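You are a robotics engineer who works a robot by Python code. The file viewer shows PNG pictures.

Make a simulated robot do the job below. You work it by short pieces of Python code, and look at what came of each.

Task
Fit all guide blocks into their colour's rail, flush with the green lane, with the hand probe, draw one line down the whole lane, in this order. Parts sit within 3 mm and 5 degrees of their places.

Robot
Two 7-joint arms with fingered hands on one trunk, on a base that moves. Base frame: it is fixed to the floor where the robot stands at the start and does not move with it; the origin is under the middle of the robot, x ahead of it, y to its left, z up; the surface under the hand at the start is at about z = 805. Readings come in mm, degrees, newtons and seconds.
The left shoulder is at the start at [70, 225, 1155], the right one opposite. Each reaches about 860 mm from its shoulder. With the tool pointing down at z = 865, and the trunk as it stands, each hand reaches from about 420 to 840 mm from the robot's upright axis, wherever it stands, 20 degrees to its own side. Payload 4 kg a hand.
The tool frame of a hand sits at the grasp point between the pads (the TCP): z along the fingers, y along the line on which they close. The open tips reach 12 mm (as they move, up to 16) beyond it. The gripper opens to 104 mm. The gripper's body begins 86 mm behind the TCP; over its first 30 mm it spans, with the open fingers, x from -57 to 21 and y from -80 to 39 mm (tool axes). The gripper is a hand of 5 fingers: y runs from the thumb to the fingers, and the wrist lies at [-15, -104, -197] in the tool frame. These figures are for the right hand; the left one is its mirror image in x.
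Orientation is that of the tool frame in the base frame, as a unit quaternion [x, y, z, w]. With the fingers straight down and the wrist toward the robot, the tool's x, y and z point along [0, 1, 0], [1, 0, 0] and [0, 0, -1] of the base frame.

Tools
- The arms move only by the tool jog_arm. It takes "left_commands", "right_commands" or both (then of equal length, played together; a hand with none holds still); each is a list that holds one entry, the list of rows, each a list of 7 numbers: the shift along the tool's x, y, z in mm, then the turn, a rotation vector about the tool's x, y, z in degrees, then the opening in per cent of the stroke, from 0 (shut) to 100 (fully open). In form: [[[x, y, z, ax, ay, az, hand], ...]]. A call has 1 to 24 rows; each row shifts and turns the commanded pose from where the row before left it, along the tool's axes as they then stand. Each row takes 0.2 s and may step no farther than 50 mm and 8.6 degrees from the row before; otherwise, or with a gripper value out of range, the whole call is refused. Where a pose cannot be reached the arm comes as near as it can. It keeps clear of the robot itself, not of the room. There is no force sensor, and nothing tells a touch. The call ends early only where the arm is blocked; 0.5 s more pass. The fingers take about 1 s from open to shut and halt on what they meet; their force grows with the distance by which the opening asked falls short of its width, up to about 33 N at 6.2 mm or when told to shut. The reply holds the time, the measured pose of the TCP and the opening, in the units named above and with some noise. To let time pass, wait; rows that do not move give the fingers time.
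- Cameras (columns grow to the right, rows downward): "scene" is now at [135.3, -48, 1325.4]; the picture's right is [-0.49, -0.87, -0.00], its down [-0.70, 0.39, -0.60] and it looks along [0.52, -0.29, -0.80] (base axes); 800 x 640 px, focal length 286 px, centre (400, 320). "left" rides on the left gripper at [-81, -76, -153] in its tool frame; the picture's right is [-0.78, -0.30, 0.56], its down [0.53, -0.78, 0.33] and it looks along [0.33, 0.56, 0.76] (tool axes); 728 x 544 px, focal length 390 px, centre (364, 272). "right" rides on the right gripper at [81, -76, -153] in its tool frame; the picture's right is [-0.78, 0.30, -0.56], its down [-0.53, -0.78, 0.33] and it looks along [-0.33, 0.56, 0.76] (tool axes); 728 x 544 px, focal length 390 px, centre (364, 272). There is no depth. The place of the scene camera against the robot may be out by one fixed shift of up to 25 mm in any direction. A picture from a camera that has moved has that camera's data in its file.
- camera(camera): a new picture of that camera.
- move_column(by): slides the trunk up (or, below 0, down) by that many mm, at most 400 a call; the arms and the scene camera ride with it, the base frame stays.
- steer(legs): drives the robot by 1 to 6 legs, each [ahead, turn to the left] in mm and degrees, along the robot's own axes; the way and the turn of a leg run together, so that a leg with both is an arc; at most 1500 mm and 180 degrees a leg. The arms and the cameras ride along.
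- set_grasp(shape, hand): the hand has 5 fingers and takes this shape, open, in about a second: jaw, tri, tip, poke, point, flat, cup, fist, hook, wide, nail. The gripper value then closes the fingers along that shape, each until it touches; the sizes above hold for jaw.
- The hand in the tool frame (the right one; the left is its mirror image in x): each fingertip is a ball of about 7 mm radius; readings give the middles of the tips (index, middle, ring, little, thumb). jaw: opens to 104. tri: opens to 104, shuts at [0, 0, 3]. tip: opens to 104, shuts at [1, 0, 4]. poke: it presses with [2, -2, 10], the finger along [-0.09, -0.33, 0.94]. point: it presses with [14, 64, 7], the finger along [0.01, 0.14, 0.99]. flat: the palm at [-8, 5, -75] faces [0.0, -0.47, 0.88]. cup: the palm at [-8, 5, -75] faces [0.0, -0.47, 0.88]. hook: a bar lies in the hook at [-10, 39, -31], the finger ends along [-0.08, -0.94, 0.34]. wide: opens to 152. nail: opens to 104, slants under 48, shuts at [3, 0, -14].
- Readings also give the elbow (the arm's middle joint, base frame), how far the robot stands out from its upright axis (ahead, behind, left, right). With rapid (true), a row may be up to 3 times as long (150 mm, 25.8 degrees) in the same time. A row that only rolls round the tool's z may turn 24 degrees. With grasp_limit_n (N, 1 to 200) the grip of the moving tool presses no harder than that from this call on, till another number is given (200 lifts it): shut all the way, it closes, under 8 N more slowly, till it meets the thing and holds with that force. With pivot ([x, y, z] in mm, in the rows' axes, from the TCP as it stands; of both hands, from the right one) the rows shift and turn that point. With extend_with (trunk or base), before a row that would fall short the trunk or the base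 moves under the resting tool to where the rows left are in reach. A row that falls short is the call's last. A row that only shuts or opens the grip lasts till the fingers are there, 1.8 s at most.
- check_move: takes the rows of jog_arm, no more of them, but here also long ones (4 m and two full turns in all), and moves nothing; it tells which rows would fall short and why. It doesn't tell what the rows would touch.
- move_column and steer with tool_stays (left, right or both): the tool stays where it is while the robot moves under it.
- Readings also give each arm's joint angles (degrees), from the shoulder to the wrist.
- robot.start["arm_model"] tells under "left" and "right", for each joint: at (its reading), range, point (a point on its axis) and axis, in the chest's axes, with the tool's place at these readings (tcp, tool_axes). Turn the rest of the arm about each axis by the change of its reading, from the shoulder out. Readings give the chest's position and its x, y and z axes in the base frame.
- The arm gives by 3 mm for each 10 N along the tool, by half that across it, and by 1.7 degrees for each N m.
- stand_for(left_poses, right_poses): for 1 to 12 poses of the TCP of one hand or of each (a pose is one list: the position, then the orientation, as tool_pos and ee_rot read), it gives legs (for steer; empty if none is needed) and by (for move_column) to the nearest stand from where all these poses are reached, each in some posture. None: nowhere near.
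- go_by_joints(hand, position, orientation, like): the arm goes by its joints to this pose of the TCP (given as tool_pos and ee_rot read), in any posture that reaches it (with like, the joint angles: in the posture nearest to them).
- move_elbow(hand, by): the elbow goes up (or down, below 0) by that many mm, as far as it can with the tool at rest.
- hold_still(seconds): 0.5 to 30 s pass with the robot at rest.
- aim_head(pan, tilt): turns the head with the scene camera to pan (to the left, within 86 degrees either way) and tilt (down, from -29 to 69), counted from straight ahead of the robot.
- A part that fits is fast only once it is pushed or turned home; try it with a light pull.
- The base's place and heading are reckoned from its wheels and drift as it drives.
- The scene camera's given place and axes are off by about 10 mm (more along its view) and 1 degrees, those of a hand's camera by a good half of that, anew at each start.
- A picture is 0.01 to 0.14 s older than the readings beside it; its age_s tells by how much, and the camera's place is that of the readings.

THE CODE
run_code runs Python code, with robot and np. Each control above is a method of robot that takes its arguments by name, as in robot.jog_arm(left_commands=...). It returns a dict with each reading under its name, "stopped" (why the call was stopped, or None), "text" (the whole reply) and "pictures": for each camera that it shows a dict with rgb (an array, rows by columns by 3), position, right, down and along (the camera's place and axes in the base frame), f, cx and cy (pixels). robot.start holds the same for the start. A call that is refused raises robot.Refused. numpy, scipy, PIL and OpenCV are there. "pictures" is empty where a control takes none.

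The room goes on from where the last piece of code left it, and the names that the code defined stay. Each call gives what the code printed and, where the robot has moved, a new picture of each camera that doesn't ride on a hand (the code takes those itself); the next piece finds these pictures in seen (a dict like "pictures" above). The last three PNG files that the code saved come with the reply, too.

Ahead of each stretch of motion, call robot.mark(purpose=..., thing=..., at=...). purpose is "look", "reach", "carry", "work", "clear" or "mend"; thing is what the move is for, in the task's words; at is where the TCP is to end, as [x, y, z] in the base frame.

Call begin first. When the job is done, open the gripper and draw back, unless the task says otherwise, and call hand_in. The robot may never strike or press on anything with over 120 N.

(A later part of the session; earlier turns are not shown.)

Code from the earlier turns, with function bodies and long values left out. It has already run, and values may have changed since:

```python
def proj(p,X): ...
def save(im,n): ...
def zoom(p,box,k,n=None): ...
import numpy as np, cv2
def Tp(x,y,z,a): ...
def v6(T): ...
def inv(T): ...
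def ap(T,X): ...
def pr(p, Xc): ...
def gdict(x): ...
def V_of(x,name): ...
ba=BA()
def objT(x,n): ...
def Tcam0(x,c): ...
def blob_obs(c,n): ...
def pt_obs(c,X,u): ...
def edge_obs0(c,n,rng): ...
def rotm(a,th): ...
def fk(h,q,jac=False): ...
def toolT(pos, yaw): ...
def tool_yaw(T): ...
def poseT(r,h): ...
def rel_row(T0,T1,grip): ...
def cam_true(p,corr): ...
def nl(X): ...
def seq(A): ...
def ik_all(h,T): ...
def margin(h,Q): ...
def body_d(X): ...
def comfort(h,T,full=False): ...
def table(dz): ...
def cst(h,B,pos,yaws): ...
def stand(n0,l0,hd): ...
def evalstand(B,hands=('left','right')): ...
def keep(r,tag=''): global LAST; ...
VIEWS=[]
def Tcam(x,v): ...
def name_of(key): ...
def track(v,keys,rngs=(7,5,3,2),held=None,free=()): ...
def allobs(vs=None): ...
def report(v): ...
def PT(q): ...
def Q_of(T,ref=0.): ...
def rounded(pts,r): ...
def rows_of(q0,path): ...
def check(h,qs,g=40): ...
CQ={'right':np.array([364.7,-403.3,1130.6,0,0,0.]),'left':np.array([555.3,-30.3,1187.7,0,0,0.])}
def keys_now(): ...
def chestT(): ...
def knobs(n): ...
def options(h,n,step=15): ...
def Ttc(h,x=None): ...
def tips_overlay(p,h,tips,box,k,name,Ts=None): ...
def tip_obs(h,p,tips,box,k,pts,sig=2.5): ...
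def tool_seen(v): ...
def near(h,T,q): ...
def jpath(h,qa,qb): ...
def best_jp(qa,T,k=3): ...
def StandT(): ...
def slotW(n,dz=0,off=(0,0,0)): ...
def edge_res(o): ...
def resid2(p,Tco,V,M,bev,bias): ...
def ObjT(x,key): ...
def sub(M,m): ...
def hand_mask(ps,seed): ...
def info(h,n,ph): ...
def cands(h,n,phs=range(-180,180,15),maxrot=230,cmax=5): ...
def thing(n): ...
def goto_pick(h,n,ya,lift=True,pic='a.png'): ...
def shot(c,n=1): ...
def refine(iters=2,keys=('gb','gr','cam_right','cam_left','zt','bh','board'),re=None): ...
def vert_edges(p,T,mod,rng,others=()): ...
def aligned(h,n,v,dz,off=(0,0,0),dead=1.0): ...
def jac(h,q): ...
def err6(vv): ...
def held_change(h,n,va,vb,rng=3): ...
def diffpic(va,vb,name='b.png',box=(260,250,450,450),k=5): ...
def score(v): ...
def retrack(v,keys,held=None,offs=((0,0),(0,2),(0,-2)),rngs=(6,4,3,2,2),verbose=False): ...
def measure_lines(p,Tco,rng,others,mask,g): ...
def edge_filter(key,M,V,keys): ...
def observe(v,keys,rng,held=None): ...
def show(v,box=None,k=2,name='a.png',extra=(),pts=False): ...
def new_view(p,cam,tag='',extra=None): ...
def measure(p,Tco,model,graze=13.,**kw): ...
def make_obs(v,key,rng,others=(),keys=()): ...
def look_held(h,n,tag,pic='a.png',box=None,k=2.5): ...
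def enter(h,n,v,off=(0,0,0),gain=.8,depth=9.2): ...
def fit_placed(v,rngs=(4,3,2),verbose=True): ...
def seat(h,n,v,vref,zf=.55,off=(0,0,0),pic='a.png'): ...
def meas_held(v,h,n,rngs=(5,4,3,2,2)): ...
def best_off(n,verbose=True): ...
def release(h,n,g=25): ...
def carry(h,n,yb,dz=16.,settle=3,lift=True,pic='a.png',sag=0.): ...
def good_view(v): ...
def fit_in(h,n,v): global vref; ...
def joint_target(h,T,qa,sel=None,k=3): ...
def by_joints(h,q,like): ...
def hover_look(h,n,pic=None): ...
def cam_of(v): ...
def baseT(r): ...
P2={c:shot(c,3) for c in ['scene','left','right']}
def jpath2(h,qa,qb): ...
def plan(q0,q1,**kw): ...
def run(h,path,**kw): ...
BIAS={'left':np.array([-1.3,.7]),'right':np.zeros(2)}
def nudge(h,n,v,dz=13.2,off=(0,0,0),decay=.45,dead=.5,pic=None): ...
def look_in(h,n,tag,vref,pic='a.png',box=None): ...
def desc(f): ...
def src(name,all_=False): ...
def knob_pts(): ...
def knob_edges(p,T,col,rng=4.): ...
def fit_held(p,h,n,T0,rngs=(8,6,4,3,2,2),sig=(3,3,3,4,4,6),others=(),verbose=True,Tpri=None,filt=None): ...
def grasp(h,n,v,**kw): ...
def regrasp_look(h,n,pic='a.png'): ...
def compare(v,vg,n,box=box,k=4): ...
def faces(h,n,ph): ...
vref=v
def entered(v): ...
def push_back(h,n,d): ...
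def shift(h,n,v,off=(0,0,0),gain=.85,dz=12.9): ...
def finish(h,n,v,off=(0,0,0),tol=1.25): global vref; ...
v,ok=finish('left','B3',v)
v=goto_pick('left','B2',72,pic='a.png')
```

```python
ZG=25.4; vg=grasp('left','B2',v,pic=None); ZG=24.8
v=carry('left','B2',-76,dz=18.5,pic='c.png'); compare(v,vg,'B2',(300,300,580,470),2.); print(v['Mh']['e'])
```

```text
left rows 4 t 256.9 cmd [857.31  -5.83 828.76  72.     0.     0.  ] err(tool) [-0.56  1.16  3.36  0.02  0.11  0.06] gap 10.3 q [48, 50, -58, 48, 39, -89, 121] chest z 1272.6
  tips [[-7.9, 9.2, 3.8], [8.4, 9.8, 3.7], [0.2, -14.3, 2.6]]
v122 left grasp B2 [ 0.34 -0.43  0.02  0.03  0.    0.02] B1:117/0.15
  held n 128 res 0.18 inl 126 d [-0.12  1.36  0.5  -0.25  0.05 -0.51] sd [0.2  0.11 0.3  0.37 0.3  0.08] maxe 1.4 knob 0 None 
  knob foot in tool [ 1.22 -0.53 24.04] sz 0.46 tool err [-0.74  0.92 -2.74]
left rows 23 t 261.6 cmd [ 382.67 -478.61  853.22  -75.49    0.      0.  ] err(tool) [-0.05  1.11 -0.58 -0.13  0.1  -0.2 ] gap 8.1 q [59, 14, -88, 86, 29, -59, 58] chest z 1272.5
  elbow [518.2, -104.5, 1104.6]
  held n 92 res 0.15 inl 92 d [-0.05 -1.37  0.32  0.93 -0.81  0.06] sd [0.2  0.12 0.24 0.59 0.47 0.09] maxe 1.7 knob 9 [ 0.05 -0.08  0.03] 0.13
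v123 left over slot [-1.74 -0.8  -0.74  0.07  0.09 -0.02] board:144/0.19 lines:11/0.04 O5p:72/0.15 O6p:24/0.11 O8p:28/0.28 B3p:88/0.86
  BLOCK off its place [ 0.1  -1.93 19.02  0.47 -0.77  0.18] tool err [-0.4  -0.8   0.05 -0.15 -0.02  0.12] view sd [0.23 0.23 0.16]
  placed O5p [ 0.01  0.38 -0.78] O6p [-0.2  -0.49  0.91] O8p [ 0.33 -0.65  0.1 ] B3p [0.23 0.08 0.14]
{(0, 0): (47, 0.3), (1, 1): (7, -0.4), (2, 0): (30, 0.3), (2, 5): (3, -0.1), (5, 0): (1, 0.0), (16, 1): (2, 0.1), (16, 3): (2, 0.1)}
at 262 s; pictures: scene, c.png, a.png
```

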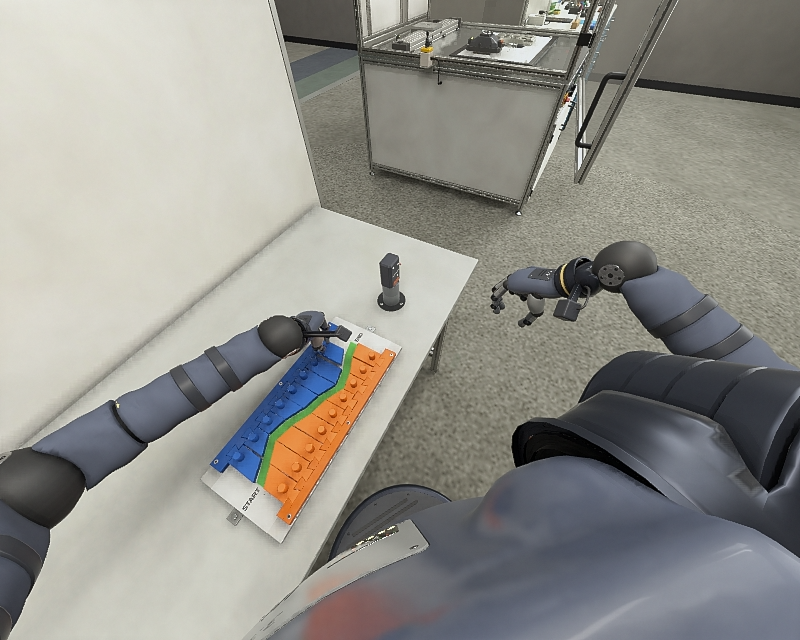

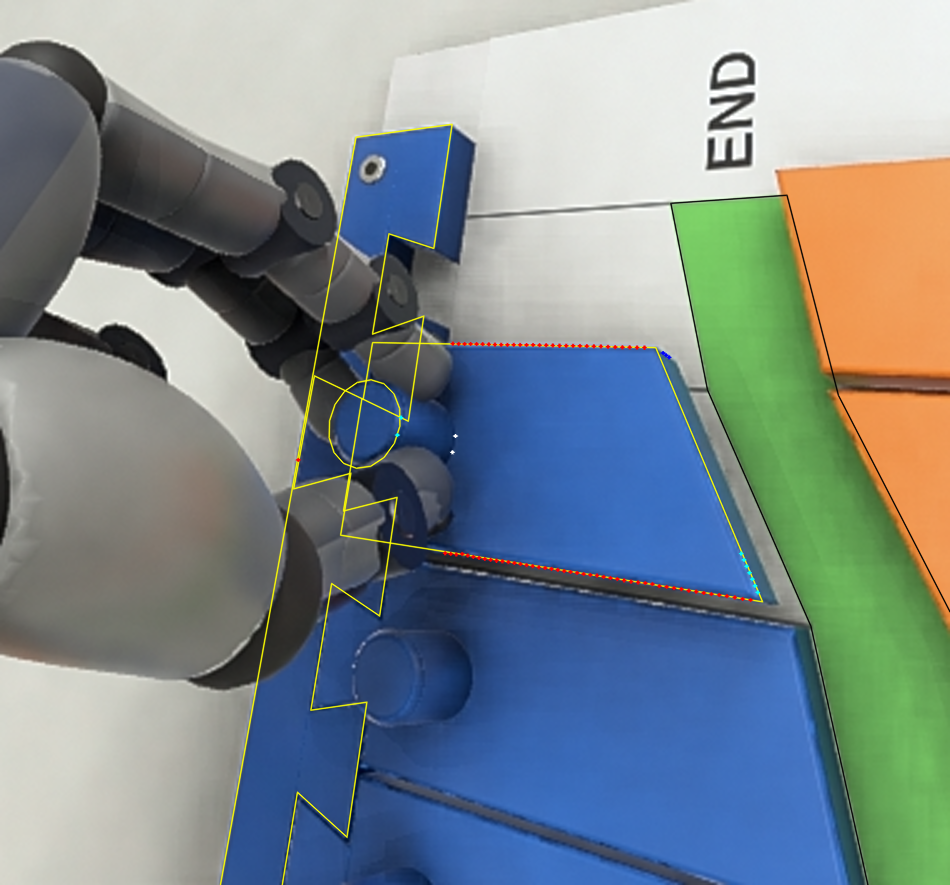

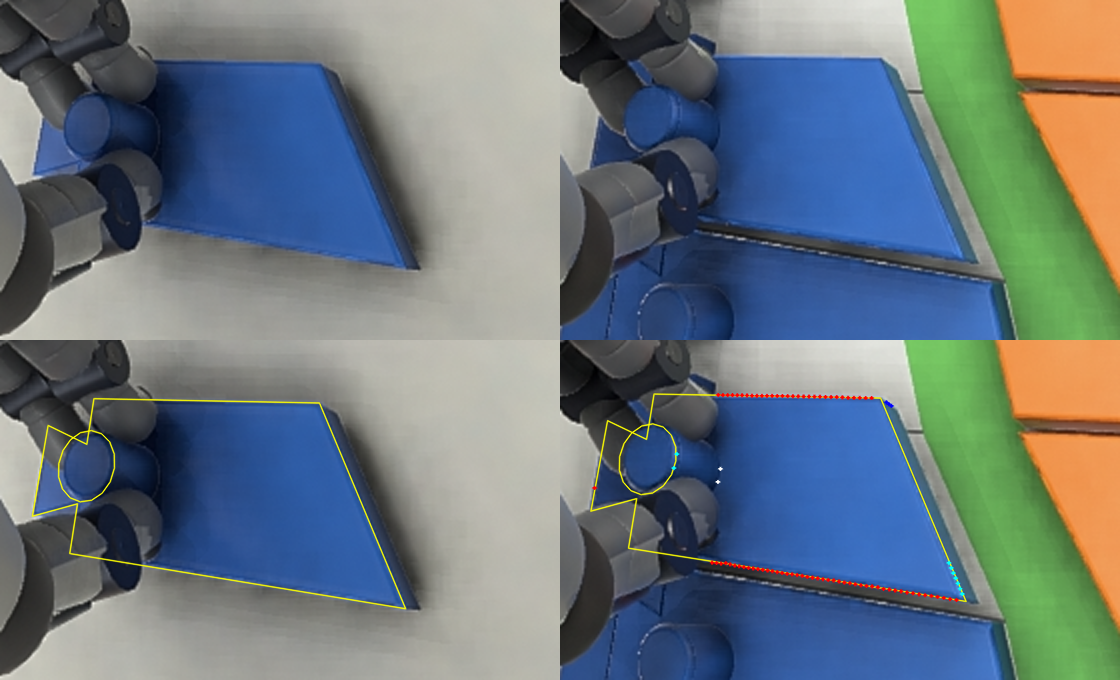

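```python
BIAS['left']=np.array([.5,-1.1])
def fit_in(h,n,v):
    global vref
    off=best_off(n)
    for k in range(4):
        e=v6(v['e'])-[0,off[1],0,0,0,off[2]]
        if not good_view(v) or np.abs(e[:2]).max()>5 or np.abs(e[3:]).max()>6.5: print('STOP: odd view'); return v,False
        tl=np.abs(e[3:5]).max()<1.4
        if k>0 and np.abs(e[:2]).max()<1.25 and tl and abs(e[5])<1.5: break
        if k==3: print('STOP: not settling'); return v,False
        v=shift(h,n,v,off,gain=.7) if k>0 and tl else nudge(h,n,v,13.3,off=off,dead=.4,decay=.45 if k==0 else 0)
    vref=v; v=enter(h,n,v,off=off,gain=.7)
    if not entered(v): print('STOP: not entered'); return v,False
    v=seat(h,n,v,vref,off=off,pic='b.png'); e=v6(v['e'])
    return v,e[2]<1.8
v,ok=fit_in('left','B2',v); print(ok)
```

```text
aim y -0.00 turn 0.05 least margin 0.57 [(1, array([-0.39,  0.08,  0.14]))]
  nudge [ 0.2   2.08 -5.57 -0.14  0.14 -0.37]
left rows 2 t 262.4 cmd [ 382.88 -476.53  847.65  -75.63    0.14   -0.37] err(tool) [ 1.74 -0.21  0.84  0.25  0.08  0.12] gap 8.1 q [58, 15, -88, 86, 30, -58, 57] chest z 1272.5
  held n 69 res 0.12 inl 68 d [ 0.24 -1.55 -0.11  0.75 -0.62 -0.25] sd [0.2  0.12 0.26 0.6  0.6  0.15] maxe 0.8 knob 9 [ 0.03 -0.04  0.02] 0.11
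v124 left at slot [-0.15 -1.82 -0.65  0.04  0.02 -0.01] board:146/0.12 lines:11/0.02 O5p:74/0.16 O6p:26/0.09 O8p:31/0.28 B3p:34/0.44
  BLOCK off its place [ 0.6   1.09 12.26  0.44  0.12 -0.64] tool err [ 0.91  0.26 -0.45  0.14  0.22 -0.25] view sd [0.21 0.22 0.15]
  enter [-0.65 -0.75  0.15  0.69  0.    0.  ]
left rows 3 t 263.2 cmd [ 382.22 -477.28  844.6   -74.94    0.14   -0.37] err(tool) [ 1.84  0.83  1.59  0.26 -0.03 -0.12] gap 8.2 q [58, 14, -88, 85, 29, -58, 58] chest z 1272.5
  tips [[-7.9, 9.2, 3.8], [8.4, 9.8, 3.7], [-1.3, -12.1, 3.1]]
  v125 entering in-hand change [-0.05 -0.01  0.11  0.01  0.03 -0.18] 
  BLOCK off its place [0.18 0.28 8.54 0.48 0.14 0.19] tool err [ 0.92  0.1  -1.23]
left rows 2 t 263.9 cmd [ 382.08 -477.39  836.61  -75.04    0.14   -0.37] err(tool) [ 0.22  0.8  -0.19  0.28 -0.15 -0.1 ] gap 8.2 q [57, 14, -88, 84, 28, -57, 58] chest z 1272.5
  v126 seated in-hand change [-0.07  0.08  0.04 -0.15  0.14  0.51] 
  BLOCK off its place [-0.44 -0.07  1.42  0.33  0.23  0.85] tool err [ 0.36 -0.18 -0.27]
True
at 264 s; pictures: scene, a.png, b.png
```

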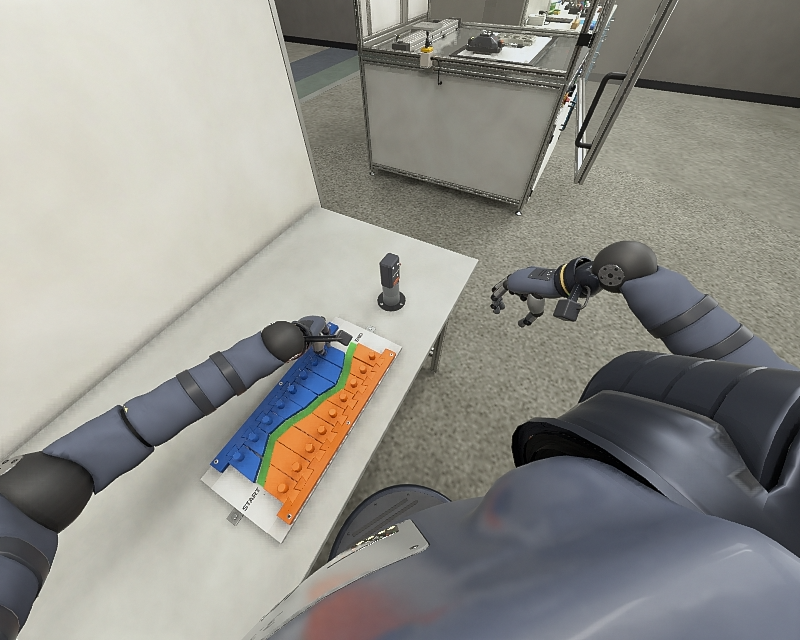

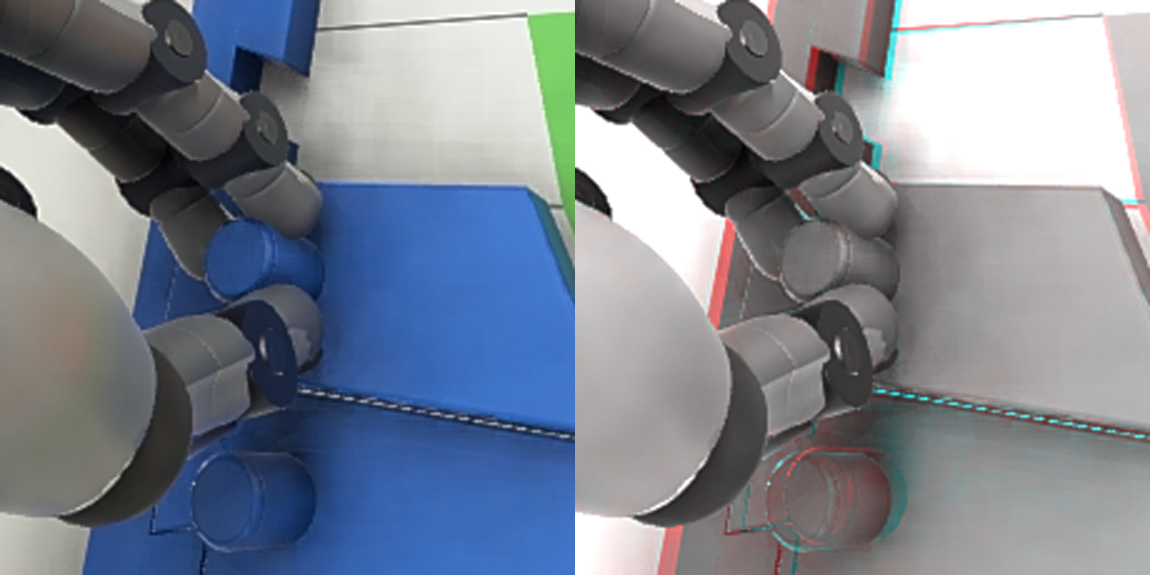

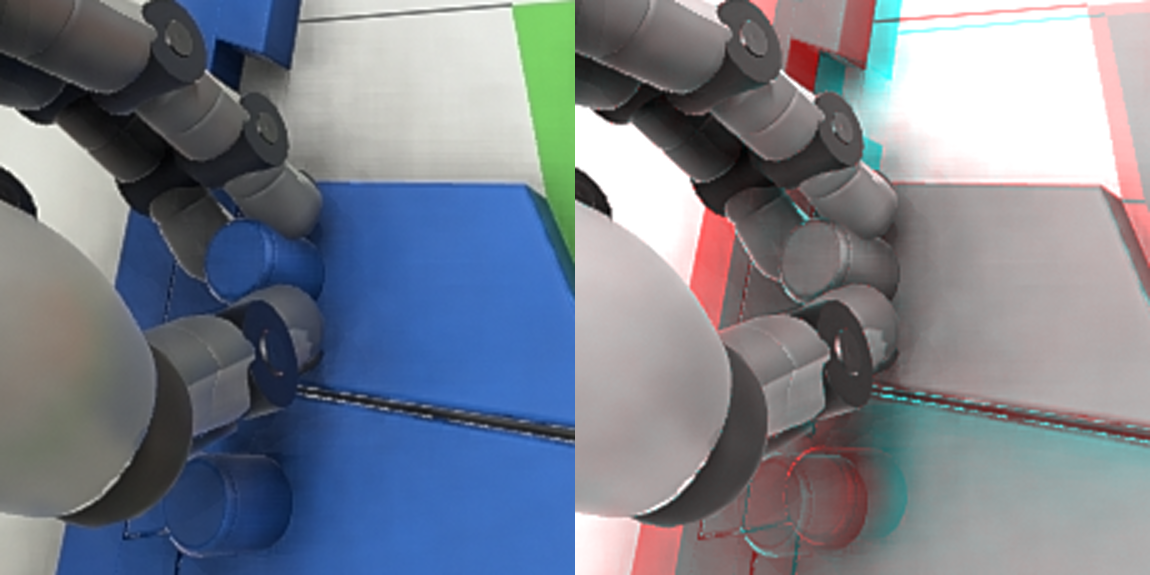

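```python
release('left','B2',g=22)
v=goto_pick('left','B1',9,pic='a.png'); print(LAST['left_elbow'])
```

```text
left rows 1 t 265.4 cmd [ 382.08 -477.39  836.61  -75.04    0.14   -0.37] err(tool) [ 0.54  0.78 -0.19  0.26 -0.04 -0.22] gap 23.7 q [57, 14, -88, 84, 28, -57, 58] chest z 1272.5
left rows 19 t 269.7 cmd [930.08  90.57 866.27   9.     0.     0.  ] err(tool) [ 2.56  3.87  0.57  0.24  0.1  -0.08] gap 39.5 q [49, 76, -77, 59, 59, -38, 63] chest z 1270.7
v127 left hover B1 [ 0.6  -0.18 -0.05  0.    0.03  0.  ] B1:150/0.16
  tool seen - cmd [1.92 3.21 0.26 0.19 0.21 0.17]
[576.5, 207.4, 1208.3]
at 270 s; pictures: scene, a.png
```

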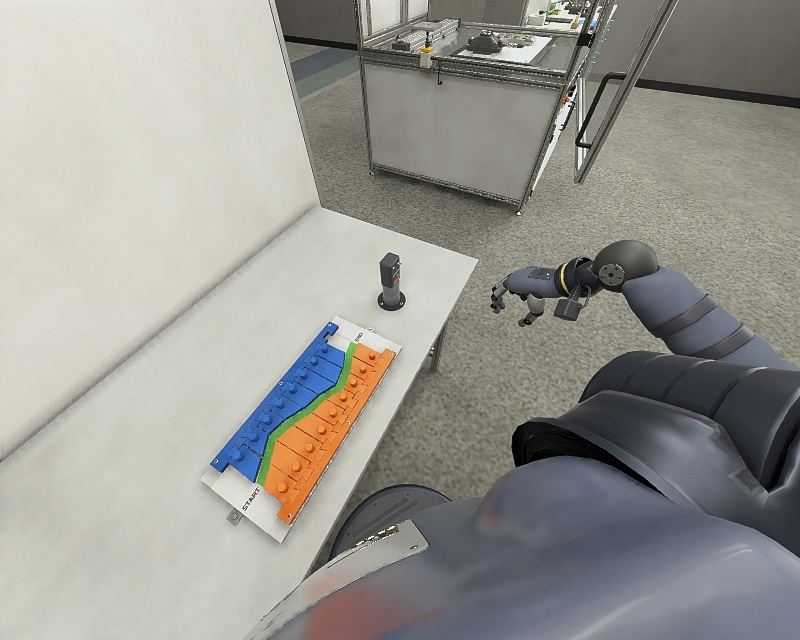

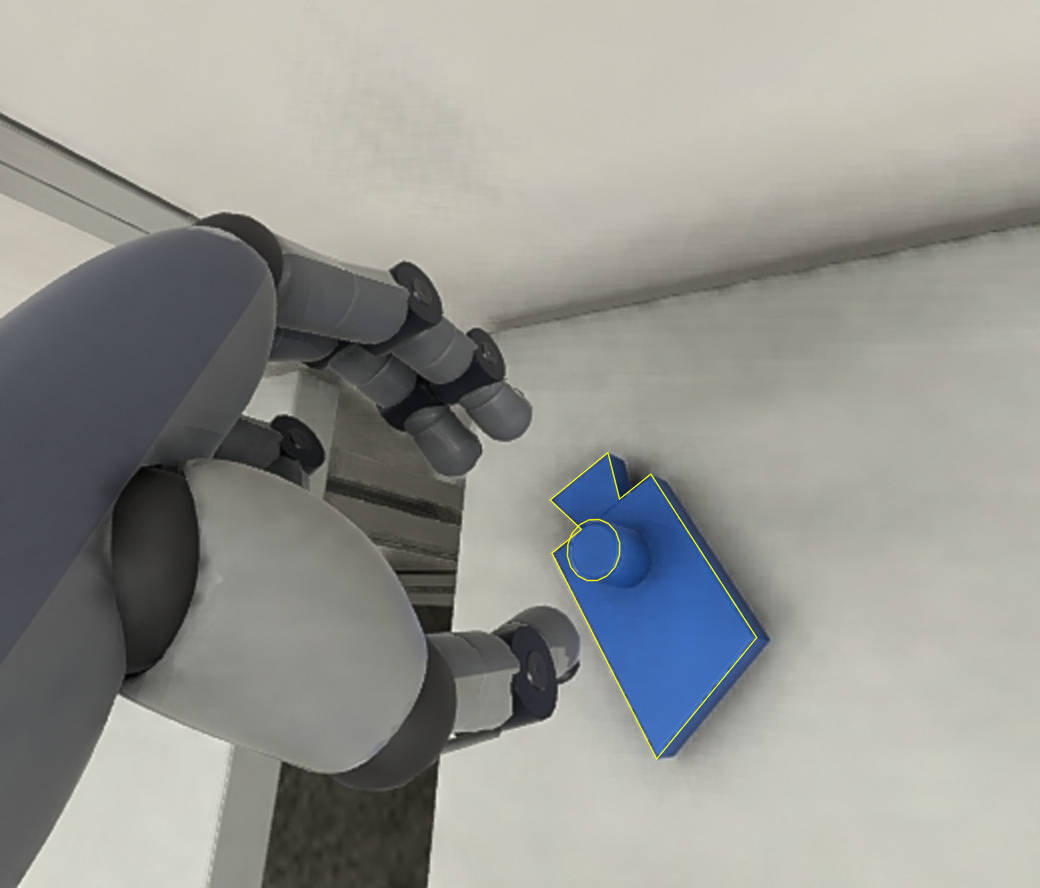

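```python
ZG=25.6; vg=grasp('left','B1',v,kp=.25,pic=None); ZG=24.8
v=carry('left','B1',-25,dz=18,pic='c.png'); compare(v,vg,'B1',(300,285,520,500),2.5); print(v['Mh']['e'])
```

```text
left rows 4 t 271.9 cmd [929.26  88.96 827.01   9.     0.     0.  ] err(tool) [ 1.94  0.76  0.01  0.06  0.25 -0.08] gap 9.2 q [46, 71, -78, 54, 57, -34, 66] chest z 1270.6
  tips [[-8.9, 11.2, 3.4], [9.5, 11.2, 3.4], [0.0, -11.7, 2.9]]
v128 left grasp B1 [0. 0. 0. 0. 0. 0.] 
  held n 228 res 0.07 inl 223 d [-0.77 -0.19 -0.79 -0.06 -0.02 -1.04] sd [0.12 0.14 0.3  0.29 0.28 0.11] maxe 0.5 knob 0 None 
  knob foot in tool [ 0.65  1.56 24.85] sz 0.60 tool err [-1.21  0.19 -1.47]
left rows 24 t 276.8 cmd [ 370.83 -516.15  853.49  -23.83    0.      0.  ] err(tool) [2.07 2.33 3.19 0.1  0.06 0.  ] gap 9.2 q [58, -7, -86, 63, 21, -88, 100] chest z 1271.7
  elbow [424.9, -186.6, 1099.3]
  held n 137 res 0.09 inl 133 d [ 1.09 -0.69  0.19 -1.61  1.94  3.17] sd [0.11 0.12 0.25 0.37 0.53 0.17] maxe 1.7 knob 11 [ 0.04  0.05 -0.04] 0.14
v129 left over slot [-0.18 -1.18 -0.54 -0.    0.03 -0.07] board:76/0.20 B2p:52/0.44
  BLOCK off its place [ 2.61  0.81 13.68 -1.86  1.83  3.13] tool err [ 2.44  0.61 -3.92 -0.08 -0.07 -0.04] view sd [0.32 0.35 0.3 ]
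  placed B2p [-0.12 -0.24  1.09]
{(1, 5): (3, -0.3), (2, 1): (2, 0.1), (2, 5): (3, 0.3), (3, 0): (2, 0.1), (3, 5): (3, 0.3), (9, 0): (32, 0.2), (9, 2): (30, -0.2), (10, 0): (35, 0.2), (10, 2): (25, -0.3), (16, 1): (2, 0.3)}
at 277 s; pictures: scene, c.png, a.png
```

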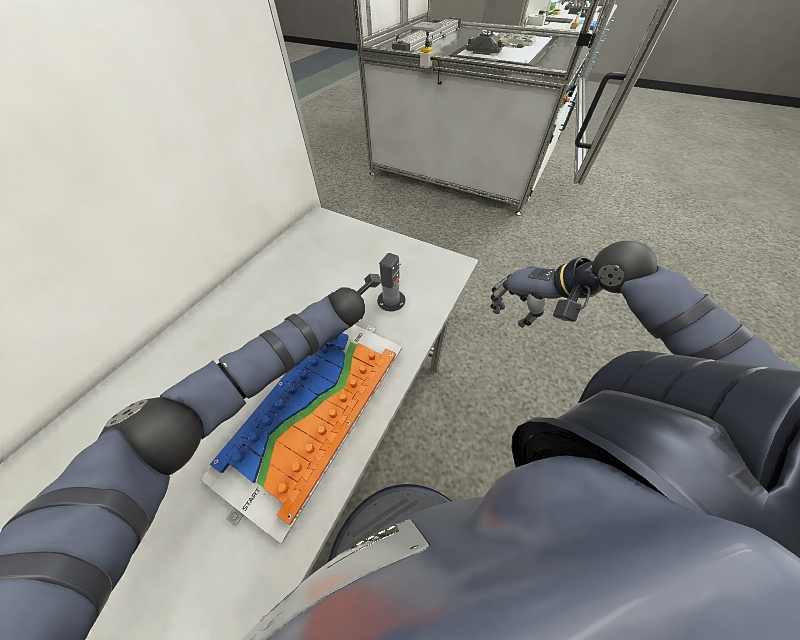

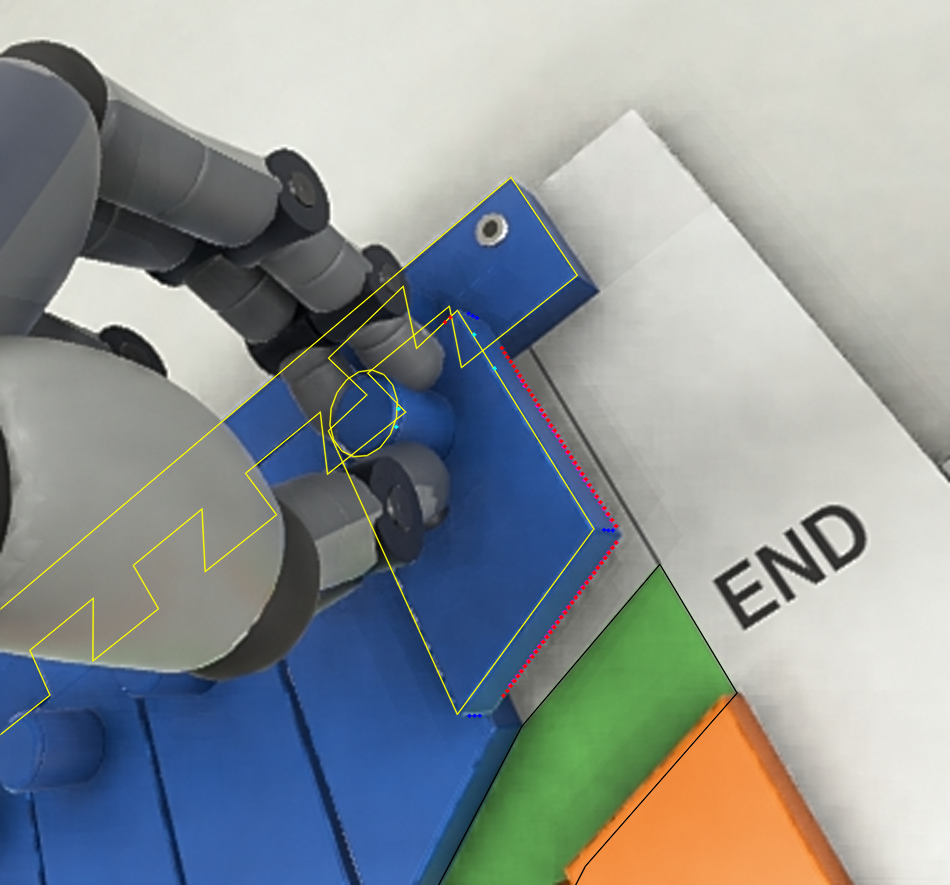

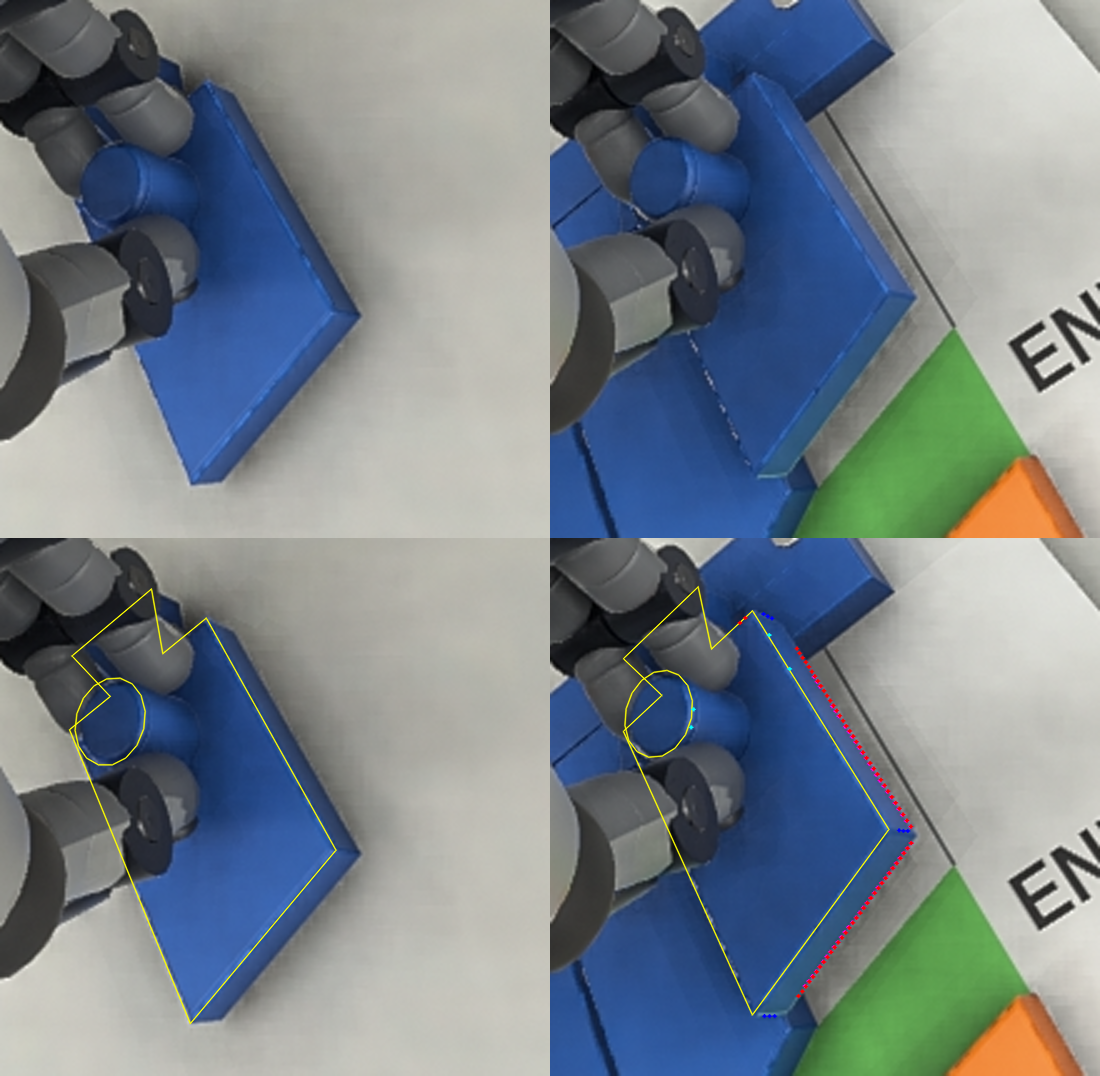

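```python
v,ok=fit_in('left','B1',v); print(ok)
```

```text
aim y -0.15 turn 0.75 least margin 0.43 [(1, array([-0.74, -0.24,  1.09]))]
  nudge [-2.45  0.85 -0.8  -2.4  -1.17  1.66]
left rows 2 t 277.4 cmd [ 368.39 -515.3   852.69  -26.22   -1.17    1.66] err(tool) [ 2.06  2.19  1.29  0.24  0.06 -0.23] gap 9.2 q [58, -8, -87, 63, 21, -88, 98] chest z 1271.7
  held n 144 res 0.09 inl 140 d [ 1.11 -0.67  0.17 -1.58  2.17  3.23] sd [0.11 0.12 0.25 0.37 0.51 0.17] maxe 1.6 knob 12 [ 0.02  0.08 -0.11] 0.41
v130 left at slot [-0.39 -1.1  -0.35  0.04  0.03  0.05] board:89/0.11 lines:8/0.10 B2p:54/0.29
  BLOCK off its place [-0.14  0.06 15.12 -0.21  0.93  1.  ] tool err [ 1.61 -0.14 -1.94  0.16  0.17  0.17] view sd [0.31 0.35 0.3 ]
  enter [ 0.08 -0.12 -2.64 -0.25  0.    0.  ]
left rows 3 t 278.4 cmd [ 368.46 -515.42  846.85  -26.47   -1.17    1.66] err(tool) [1.35 2.02 1.03 0.4  0.02 0.09] gap 9.2 q [57, -8, -87, 63, 20, -87, 98] chest z 1271.7
  tips [[-8.2, 10.9, 2.9], [9.5, 11.2, 3.4], [0.0, -10.6, 2.8]]
  v131 entering in-hand change [ 0.03 -0.01 -0.08  0.    0.39  0.21] 
  BLOCK off its place [-0.28  0.35  9.73 -0.25  1.31  0.65] tool err [ 1.63  0.42 -1.32]
left rows 2 t 279.3 cmd [ 368.53 -515.78  837.66  -26.4    -1.17    1.66] err(tool) [1.29 0.48 2.11 0.4  0.02 0.17] gap 9.2 q [57, -8, -88, 61, 20, -86, 98] chest z 1271.7
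  v132 seated in-hand change [-0.03  0.04 -0.12  0.08  0.46  0.24] 
  BLOCK off its place [-1.22  0.36  0.87 -0.22  1.47  0.67] tool err [ 0.76  0.94 -0.9 ]
True
at 279 s; pictures: scene, a.png, b.png
```

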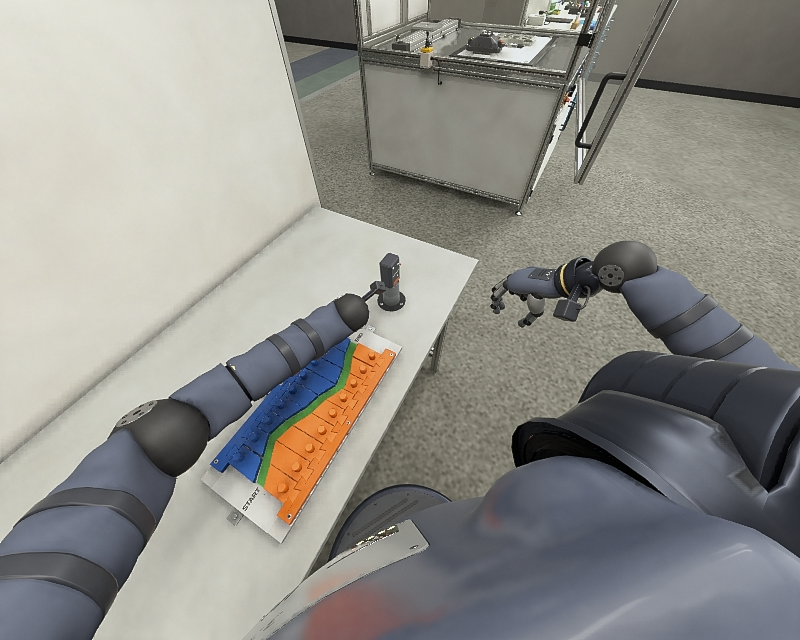

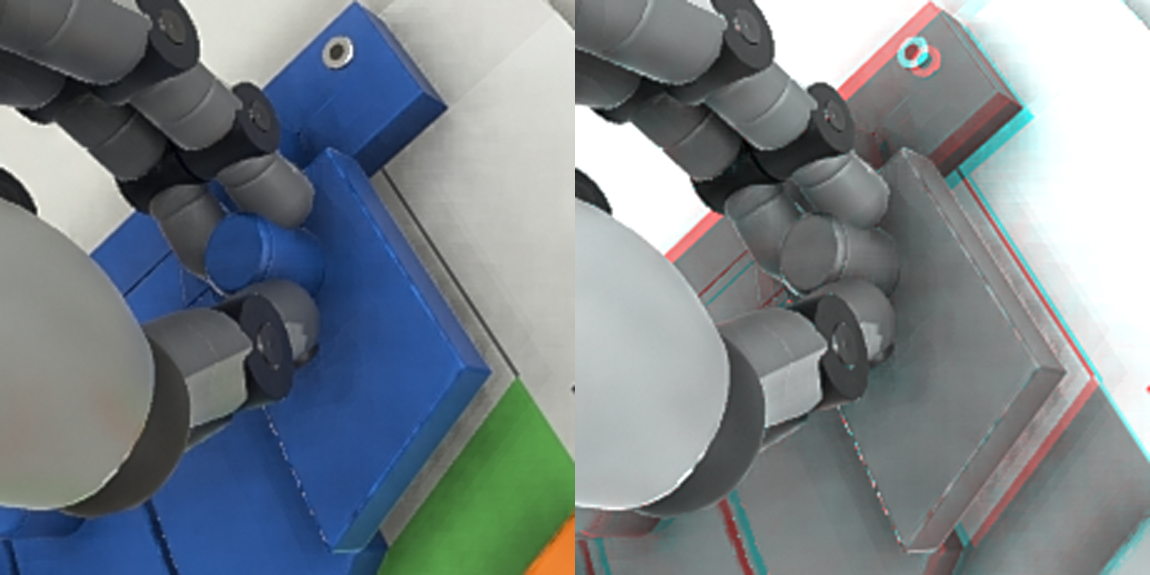

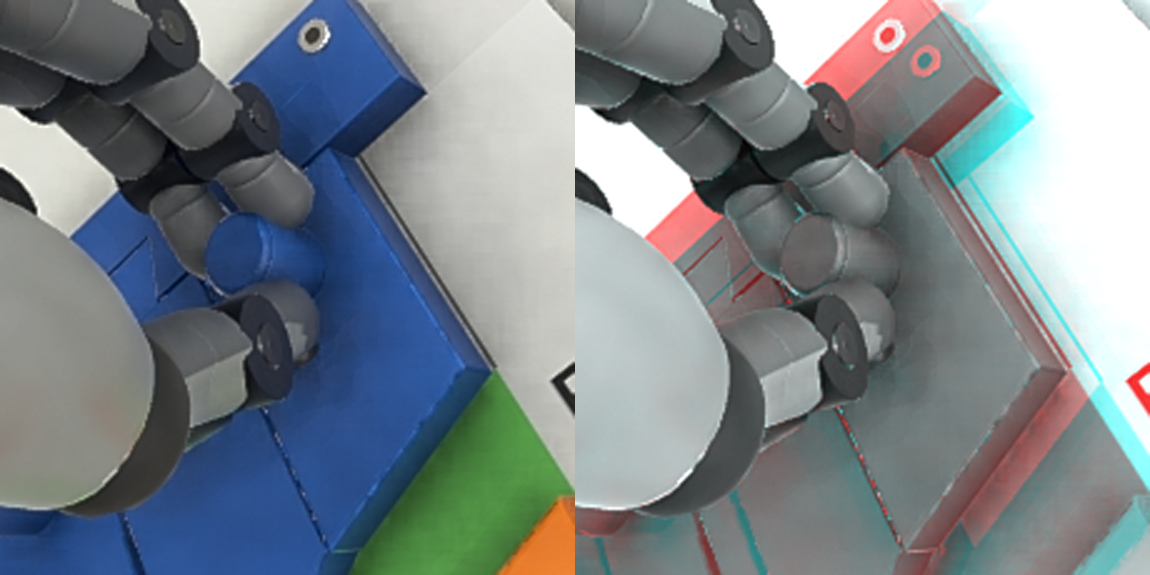

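```python
ps=shot('scene',6); pr_=shot('right',4)
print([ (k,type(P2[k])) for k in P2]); print(src('cam_of'),src('zoom'),src('shot'),src('new_view'))
save(zoom(ps,(350,240,440,325),11),'a.png')
save(pr_['rgb'],'b.png')
```

```text
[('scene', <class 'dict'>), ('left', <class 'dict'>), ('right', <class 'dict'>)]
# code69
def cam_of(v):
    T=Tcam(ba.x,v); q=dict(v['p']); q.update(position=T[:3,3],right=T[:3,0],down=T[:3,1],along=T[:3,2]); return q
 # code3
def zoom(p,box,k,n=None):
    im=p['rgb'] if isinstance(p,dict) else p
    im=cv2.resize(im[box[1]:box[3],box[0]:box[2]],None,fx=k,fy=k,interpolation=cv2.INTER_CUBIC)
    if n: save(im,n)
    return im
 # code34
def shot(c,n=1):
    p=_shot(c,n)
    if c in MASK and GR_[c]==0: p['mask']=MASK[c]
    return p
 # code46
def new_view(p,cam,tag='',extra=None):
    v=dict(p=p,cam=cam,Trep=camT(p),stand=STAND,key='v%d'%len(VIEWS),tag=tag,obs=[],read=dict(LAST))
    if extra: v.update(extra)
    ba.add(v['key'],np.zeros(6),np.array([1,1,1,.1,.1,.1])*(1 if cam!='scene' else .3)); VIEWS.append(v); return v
at 279 s; pictures: a.png, b.png
```

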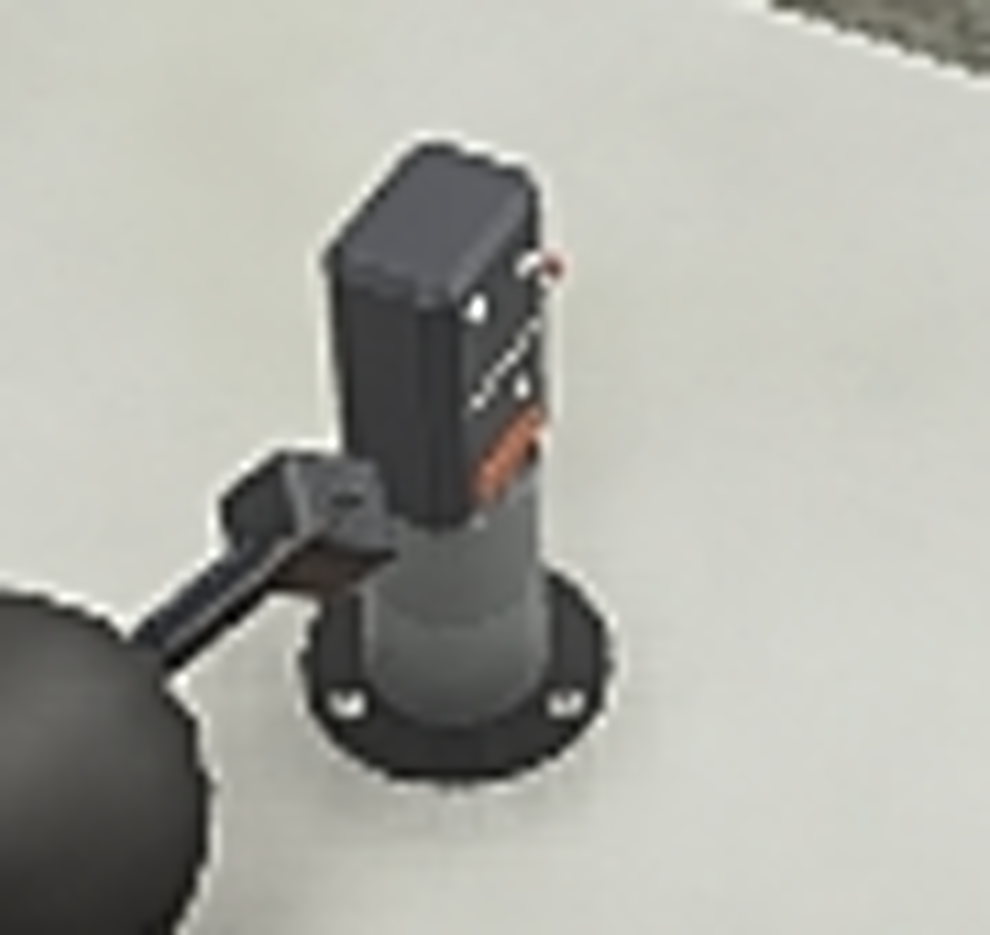

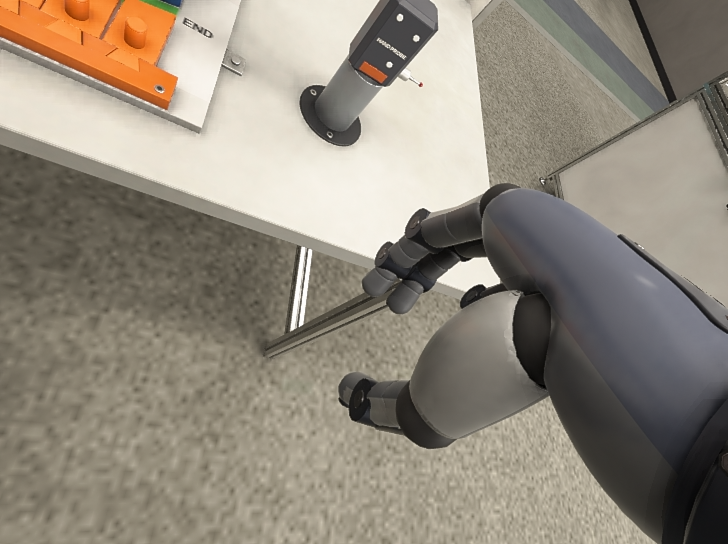

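```python
pr_=shot('right',8)
save(zoom(pr_,(290,0,460,155),6.5),'a.png')
# which stored views see the probe?
Pw=np.array([255,-689,900.])
for i,vv in enumerate(VIEWS):
    T=Tcam(ba.x,vv); X=ap(inv(T),Pw)
    if X[2]>50:
        uv=pr(vv['p'],X); H_,W_=vv['p']['rgb'].shape[:2]
        if 0<uv[0]<W_ and 0<uv[1]<H_ and X[2]<520: print(i,vv['cam'],vv['tag'],uv.round(),X[2].round(),T[:3,3].round())
```

```text
55 right stand1 [376.  52.] 394.0 [ -57. -449. 1121.]
at 279 s; pictures: a.png
```

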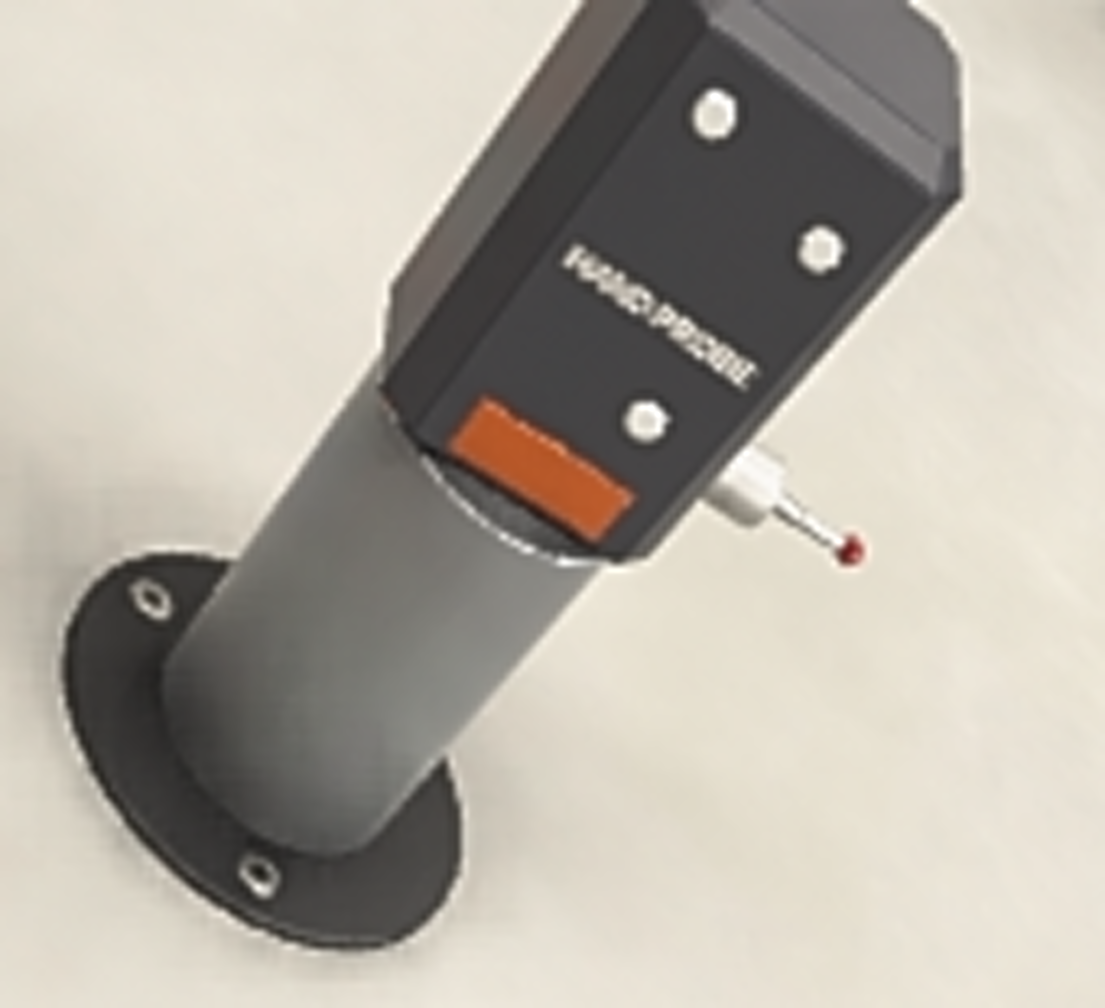

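```python
vr=new_view(pr_,'right','probe r',dict(cq=CQ['right'].copy())); track(vr,keys_now(),(7,5,3,2)); report(vr); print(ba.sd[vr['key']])
vs=new_view(ps,'scene','probe s'); ba.add(vs['key'],ba.x[VIEWS[53]['key']].copy(),np.array([3,3,3,.2,.2,.2])); track(vs,keys_now(),(4,3,2,2)); report(vs); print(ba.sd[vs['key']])
cr,cs=cam_of(vr),cam_of(vs)
def zp(box,k,x,y): return np.array([box[0]+(x+.5)/k-.5,box[1]+(y+.5)/k-.5])
def tri_(obs):
    A=np.zeros((3,3)); b=np.zeros(3)
    for c,uv in obs:
        d=c['right']*(uv[0]-c['cx'])/c['f']+c['down']*(uv[1]-c['cy'])/c['f']+c['along']; d=d/np.linalg.norm(d); Pm=np.eye(3)-np.outer(d,d); A+=Pm; b+=Pm@c['position']
    X=np.linalg.solve(A,b); return X,[np.round(np.array(proj(c,X)).ravel()[:2]-uv,2) for c,uv in obs]
print(src('pr'),src('proj'),src('unproj'))
R_={'d1':(715,112),'d2':(821,248),'d3':(646,420),'ball':(850,550),'sL':(152,598),'sF':(260,876)}
S_={'d1':(477,305),'d2':(528,264),'d3':(522,385),'ball':(553,267),'sL':(347,703),'sF':(566,703)}
for k in R_: print(k,tri_([(cr,zp((290,0),6.5,*R_[k])),(cs,zp((350,240),11,*S_[k]))]))
```

```text
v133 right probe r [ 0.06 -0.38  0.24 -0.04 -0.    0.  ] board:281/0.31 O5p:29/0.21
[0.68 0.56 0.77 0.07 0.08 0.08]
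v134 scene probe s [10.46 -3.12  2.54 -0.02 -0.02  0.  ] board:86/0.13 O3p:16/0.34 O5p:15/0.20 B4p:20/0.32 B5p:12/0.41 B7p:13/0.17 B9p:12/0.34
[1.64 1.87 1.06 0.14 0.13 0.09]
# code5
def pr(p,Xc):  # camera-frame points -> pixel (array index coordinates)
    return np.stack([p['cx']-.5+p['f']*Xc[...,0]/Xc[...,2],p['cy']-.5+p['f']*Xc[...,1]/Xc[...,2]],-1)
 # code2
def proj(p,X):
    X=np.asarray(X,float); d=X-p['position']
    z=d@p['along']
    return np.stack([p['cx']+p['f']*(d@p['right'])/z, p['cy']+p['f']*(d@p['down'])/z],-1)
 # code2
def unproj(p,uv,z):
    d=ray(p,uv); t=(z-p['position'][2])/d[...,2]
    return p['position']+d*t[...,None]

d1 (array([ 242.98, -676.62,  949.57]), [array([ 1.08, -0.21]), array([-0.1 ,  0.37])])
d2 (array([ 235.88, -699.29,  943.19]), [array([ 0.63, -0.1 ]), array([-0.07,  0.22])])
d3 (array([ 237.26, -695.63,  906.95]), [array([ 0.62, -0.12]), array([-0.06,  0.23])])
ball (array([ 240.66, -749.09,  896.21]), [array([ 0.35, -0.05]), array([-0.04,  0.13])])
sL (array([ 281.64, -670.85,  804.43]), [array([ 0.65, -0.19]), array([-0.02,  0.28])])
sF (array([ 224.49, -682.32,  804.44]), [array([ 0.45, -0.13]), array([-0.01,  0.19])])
at 279 s; pictures: none, as the robot has not moved
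```

```python
Tb_=objT(ba.x,'board')
def rayv(v,uv):
    T=Tcam(ba.x,v); p=v['p']; d=T[:3,:3]@np.array([(uv[0]+.5-p['cx'])/p['f'],(uv[1]+.5-p['cy'])/p['f'],1.]); return T[:3,3],d/np.linalg.norm(d)
def tri2(obs):
    A=np.zeros((3,3)); b=np.zeros(3)
    for vv,uv in obs:
        o,d=rayv(vv,uv); Pm=np.eye(3)-np.outer(d,d); A+=Pm; b+=Pm@o
    X=np.linalg.solve(A,b); return X,[np.round(pr(vv['p'],ap(inv(Tcam(ba.x,vv)),X))-uv,2) for vv,uv in obs]
def onplane(v,uv,ax,val):
    o,d=rayv(v,uv); o=ap(inv(Tb_),o); d=Tb_[:3,:3].T@d; return o+d*(val-o[ax])/d[ax]
PP={}
for k in R_:
    X,res=tri2([(vr,zp((290,0),6.5,*R_[k])),(vs,zp((350,240),11,*S_[k]))]); PP[k]=ap(inv(Tb_),X); print(k,PP[k],res)
xf=np.mean([PP[k][0] for k in('d1','d2','d3')])+.7
for k,uv in dict(tl=(704,28),tr=(931,200),bl=(424,441),br=(612,562),o1=(484,398),o2=(635,498),o3=(602,541),o4=(450,443)).items(): print(k,onplane(vr,zp((290,0),6.5,*uv),0,xf))
zt_=ba.x['zt'][0]-Tb_[2,3]; print('table',zt_)
fl_=[(62,680),(75,760),(130,845),(200,905),(280,940),(350,950),(410,932),(452,880),(463,830),(452,775),(80,600),(130,560),(190,553)]
P_=np.array([onplane(vr,zp((290,0),6.5,*u),2,zt_+1.5) for u in fl_]); A=np.c_[2*P_[:,:2],np.ones(len(P_))]; s=np.linalg.lstsq(A,(P_[:,:2]**2).sum(1),rcond=None)[0]; print('flange',s[:2],np.sqrt(s[2]+s[:2]@s[:2]))
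tb=[(163,690),(175,745),(215,805),(270,842),(320,855),(360,845)]
P_=np.array([onplane(vr,zp((290,0),6.5,*u),2,zt_+3) for u in tb]); A=np.c_[2*P_[:,:2],np.ones(len(P_))]; s2=np.linalg.lstsq(A,(P_[:,:2]**2).sum(1),rcond=None)[0]; print('tube',s2[:2],np.sqrt(s2[2]+s2[:2]@s2[:2]))
```

```text
d1 [ -17.96 -348.11  139.33] [array([ 0.38, -0.07]), array([-0.04,  0.13])]
d2 [ -18.33 -371.73  133.04] [array([-0.04,  0.01]), array([ 0.  , -0.02])]
d3 [ -18.09 -367.85   96.9 ] [array([-0.07,  0.01]), array([ 0.01, -0.03])]
ball [   0.32 -417.8    86.32] [array([-0.29,  0.04]), array([ 0.03, -0.11])]
sL [  17.31 -331.62   -5.63] [array([-0.06,  0.02]), array([ 0.  , -0.02])]
sF [ -34.12 -358.9    -5.43] [array([-0.26,  0.07]), array([ 0.01, -0.11])]
tl [ -17.43 -340.12  146.54]
tr [ -17.43 -380.08  146.75]
bl [ -17.43 -342.55   73.69]
br [ -17.43 -378.93   73.16]
o1 [ -17.43 -346.07   85.15]
o2 [ -17.43 -374.91   84.75]
o3 [ -17.43 -375.31   75.39]
o4 [ -17.43 -346.     75.76]
table -9.17536040082041
flange [  -1.9  -358.83] 42.58876249735745
tube [  -1.26 -359.57] 23.052941759366526
at 279 s; pictures: none, as the robot has not moved
```

```python
def probe_lines(hx=17.5,hy=25,c=5,z0=73,z1=146.5,zt=151,ball=(0,-57.8,86.3)):
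    oc=lambda hx,hy,c,z:np.array([[hx,hy-c,z],[hx-c,hy,z],[-hx+c,hy,z],[-hx,hy-c,z],[-hx,-hy+c,z],[-hx+c,-hy,z],[hx-c,-hy,z],[hx,-hy+c,z]])
    a,b,t=oc(hx,hy,c,z0),oc(hx,hy,c,z1),oc(hx-(zt-z1),hy-(zt-z1),c*.5,zt); L=[]
    for R in(a,b,t): L+=[(R[i],R[(i+1)%8]) for i in range(8)]
    L+=[(a[i],b[i]) for i in range(8)]+[(np.array([0,-hy,ball[2]]),np.array(ball))]
    return L
def circ(r,z,n=32):
    a=np.arange(n+1)*2*np.pi/n; P_=np.c_[r*np.cos(a),r*np.sin(a),np.full(n+1,z)]; return [(P_[i],P_[i+1]) for i in range(n)]
def draw(v,items,box,k,T=None):
    im=np.ascontiguousarray(zoom(v['p'],box,k)); Ti=inv(Tcam(ba.x,v)) if T is None else T
    for Tw,L,col in items:
        for a,b in L:
            X=ap(Ti@Tw,np.array([a,b],float))
            if X[:,2].min()<10: continue
            u=(pr(v['p'],X)-box[:2]+.5)*k-.5; cv2.line(im,tuple((u[0]*16).astype(int)),tuple((u[1]*16).astype(int)),col,1,cv2.LINE_AA,4)
    return im
Tpr=Tb_@Tp(0,-360,0,0); Th=Tb_@Tp(-1,-359.6,0,0)
it=[(Tpr,probe_lines(),(255,255,0)),(Th,circ(23,72)+circ(23,-6)+circ(42,-6),(0,255,255))]
save(draw(vr,it,(290,0,460,155),6.5),'a.png'); save(draw(vs,it,(350,240,440,325),11),'b.png')
```

```text
at 279 s; pictures: a.png, b.png
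```

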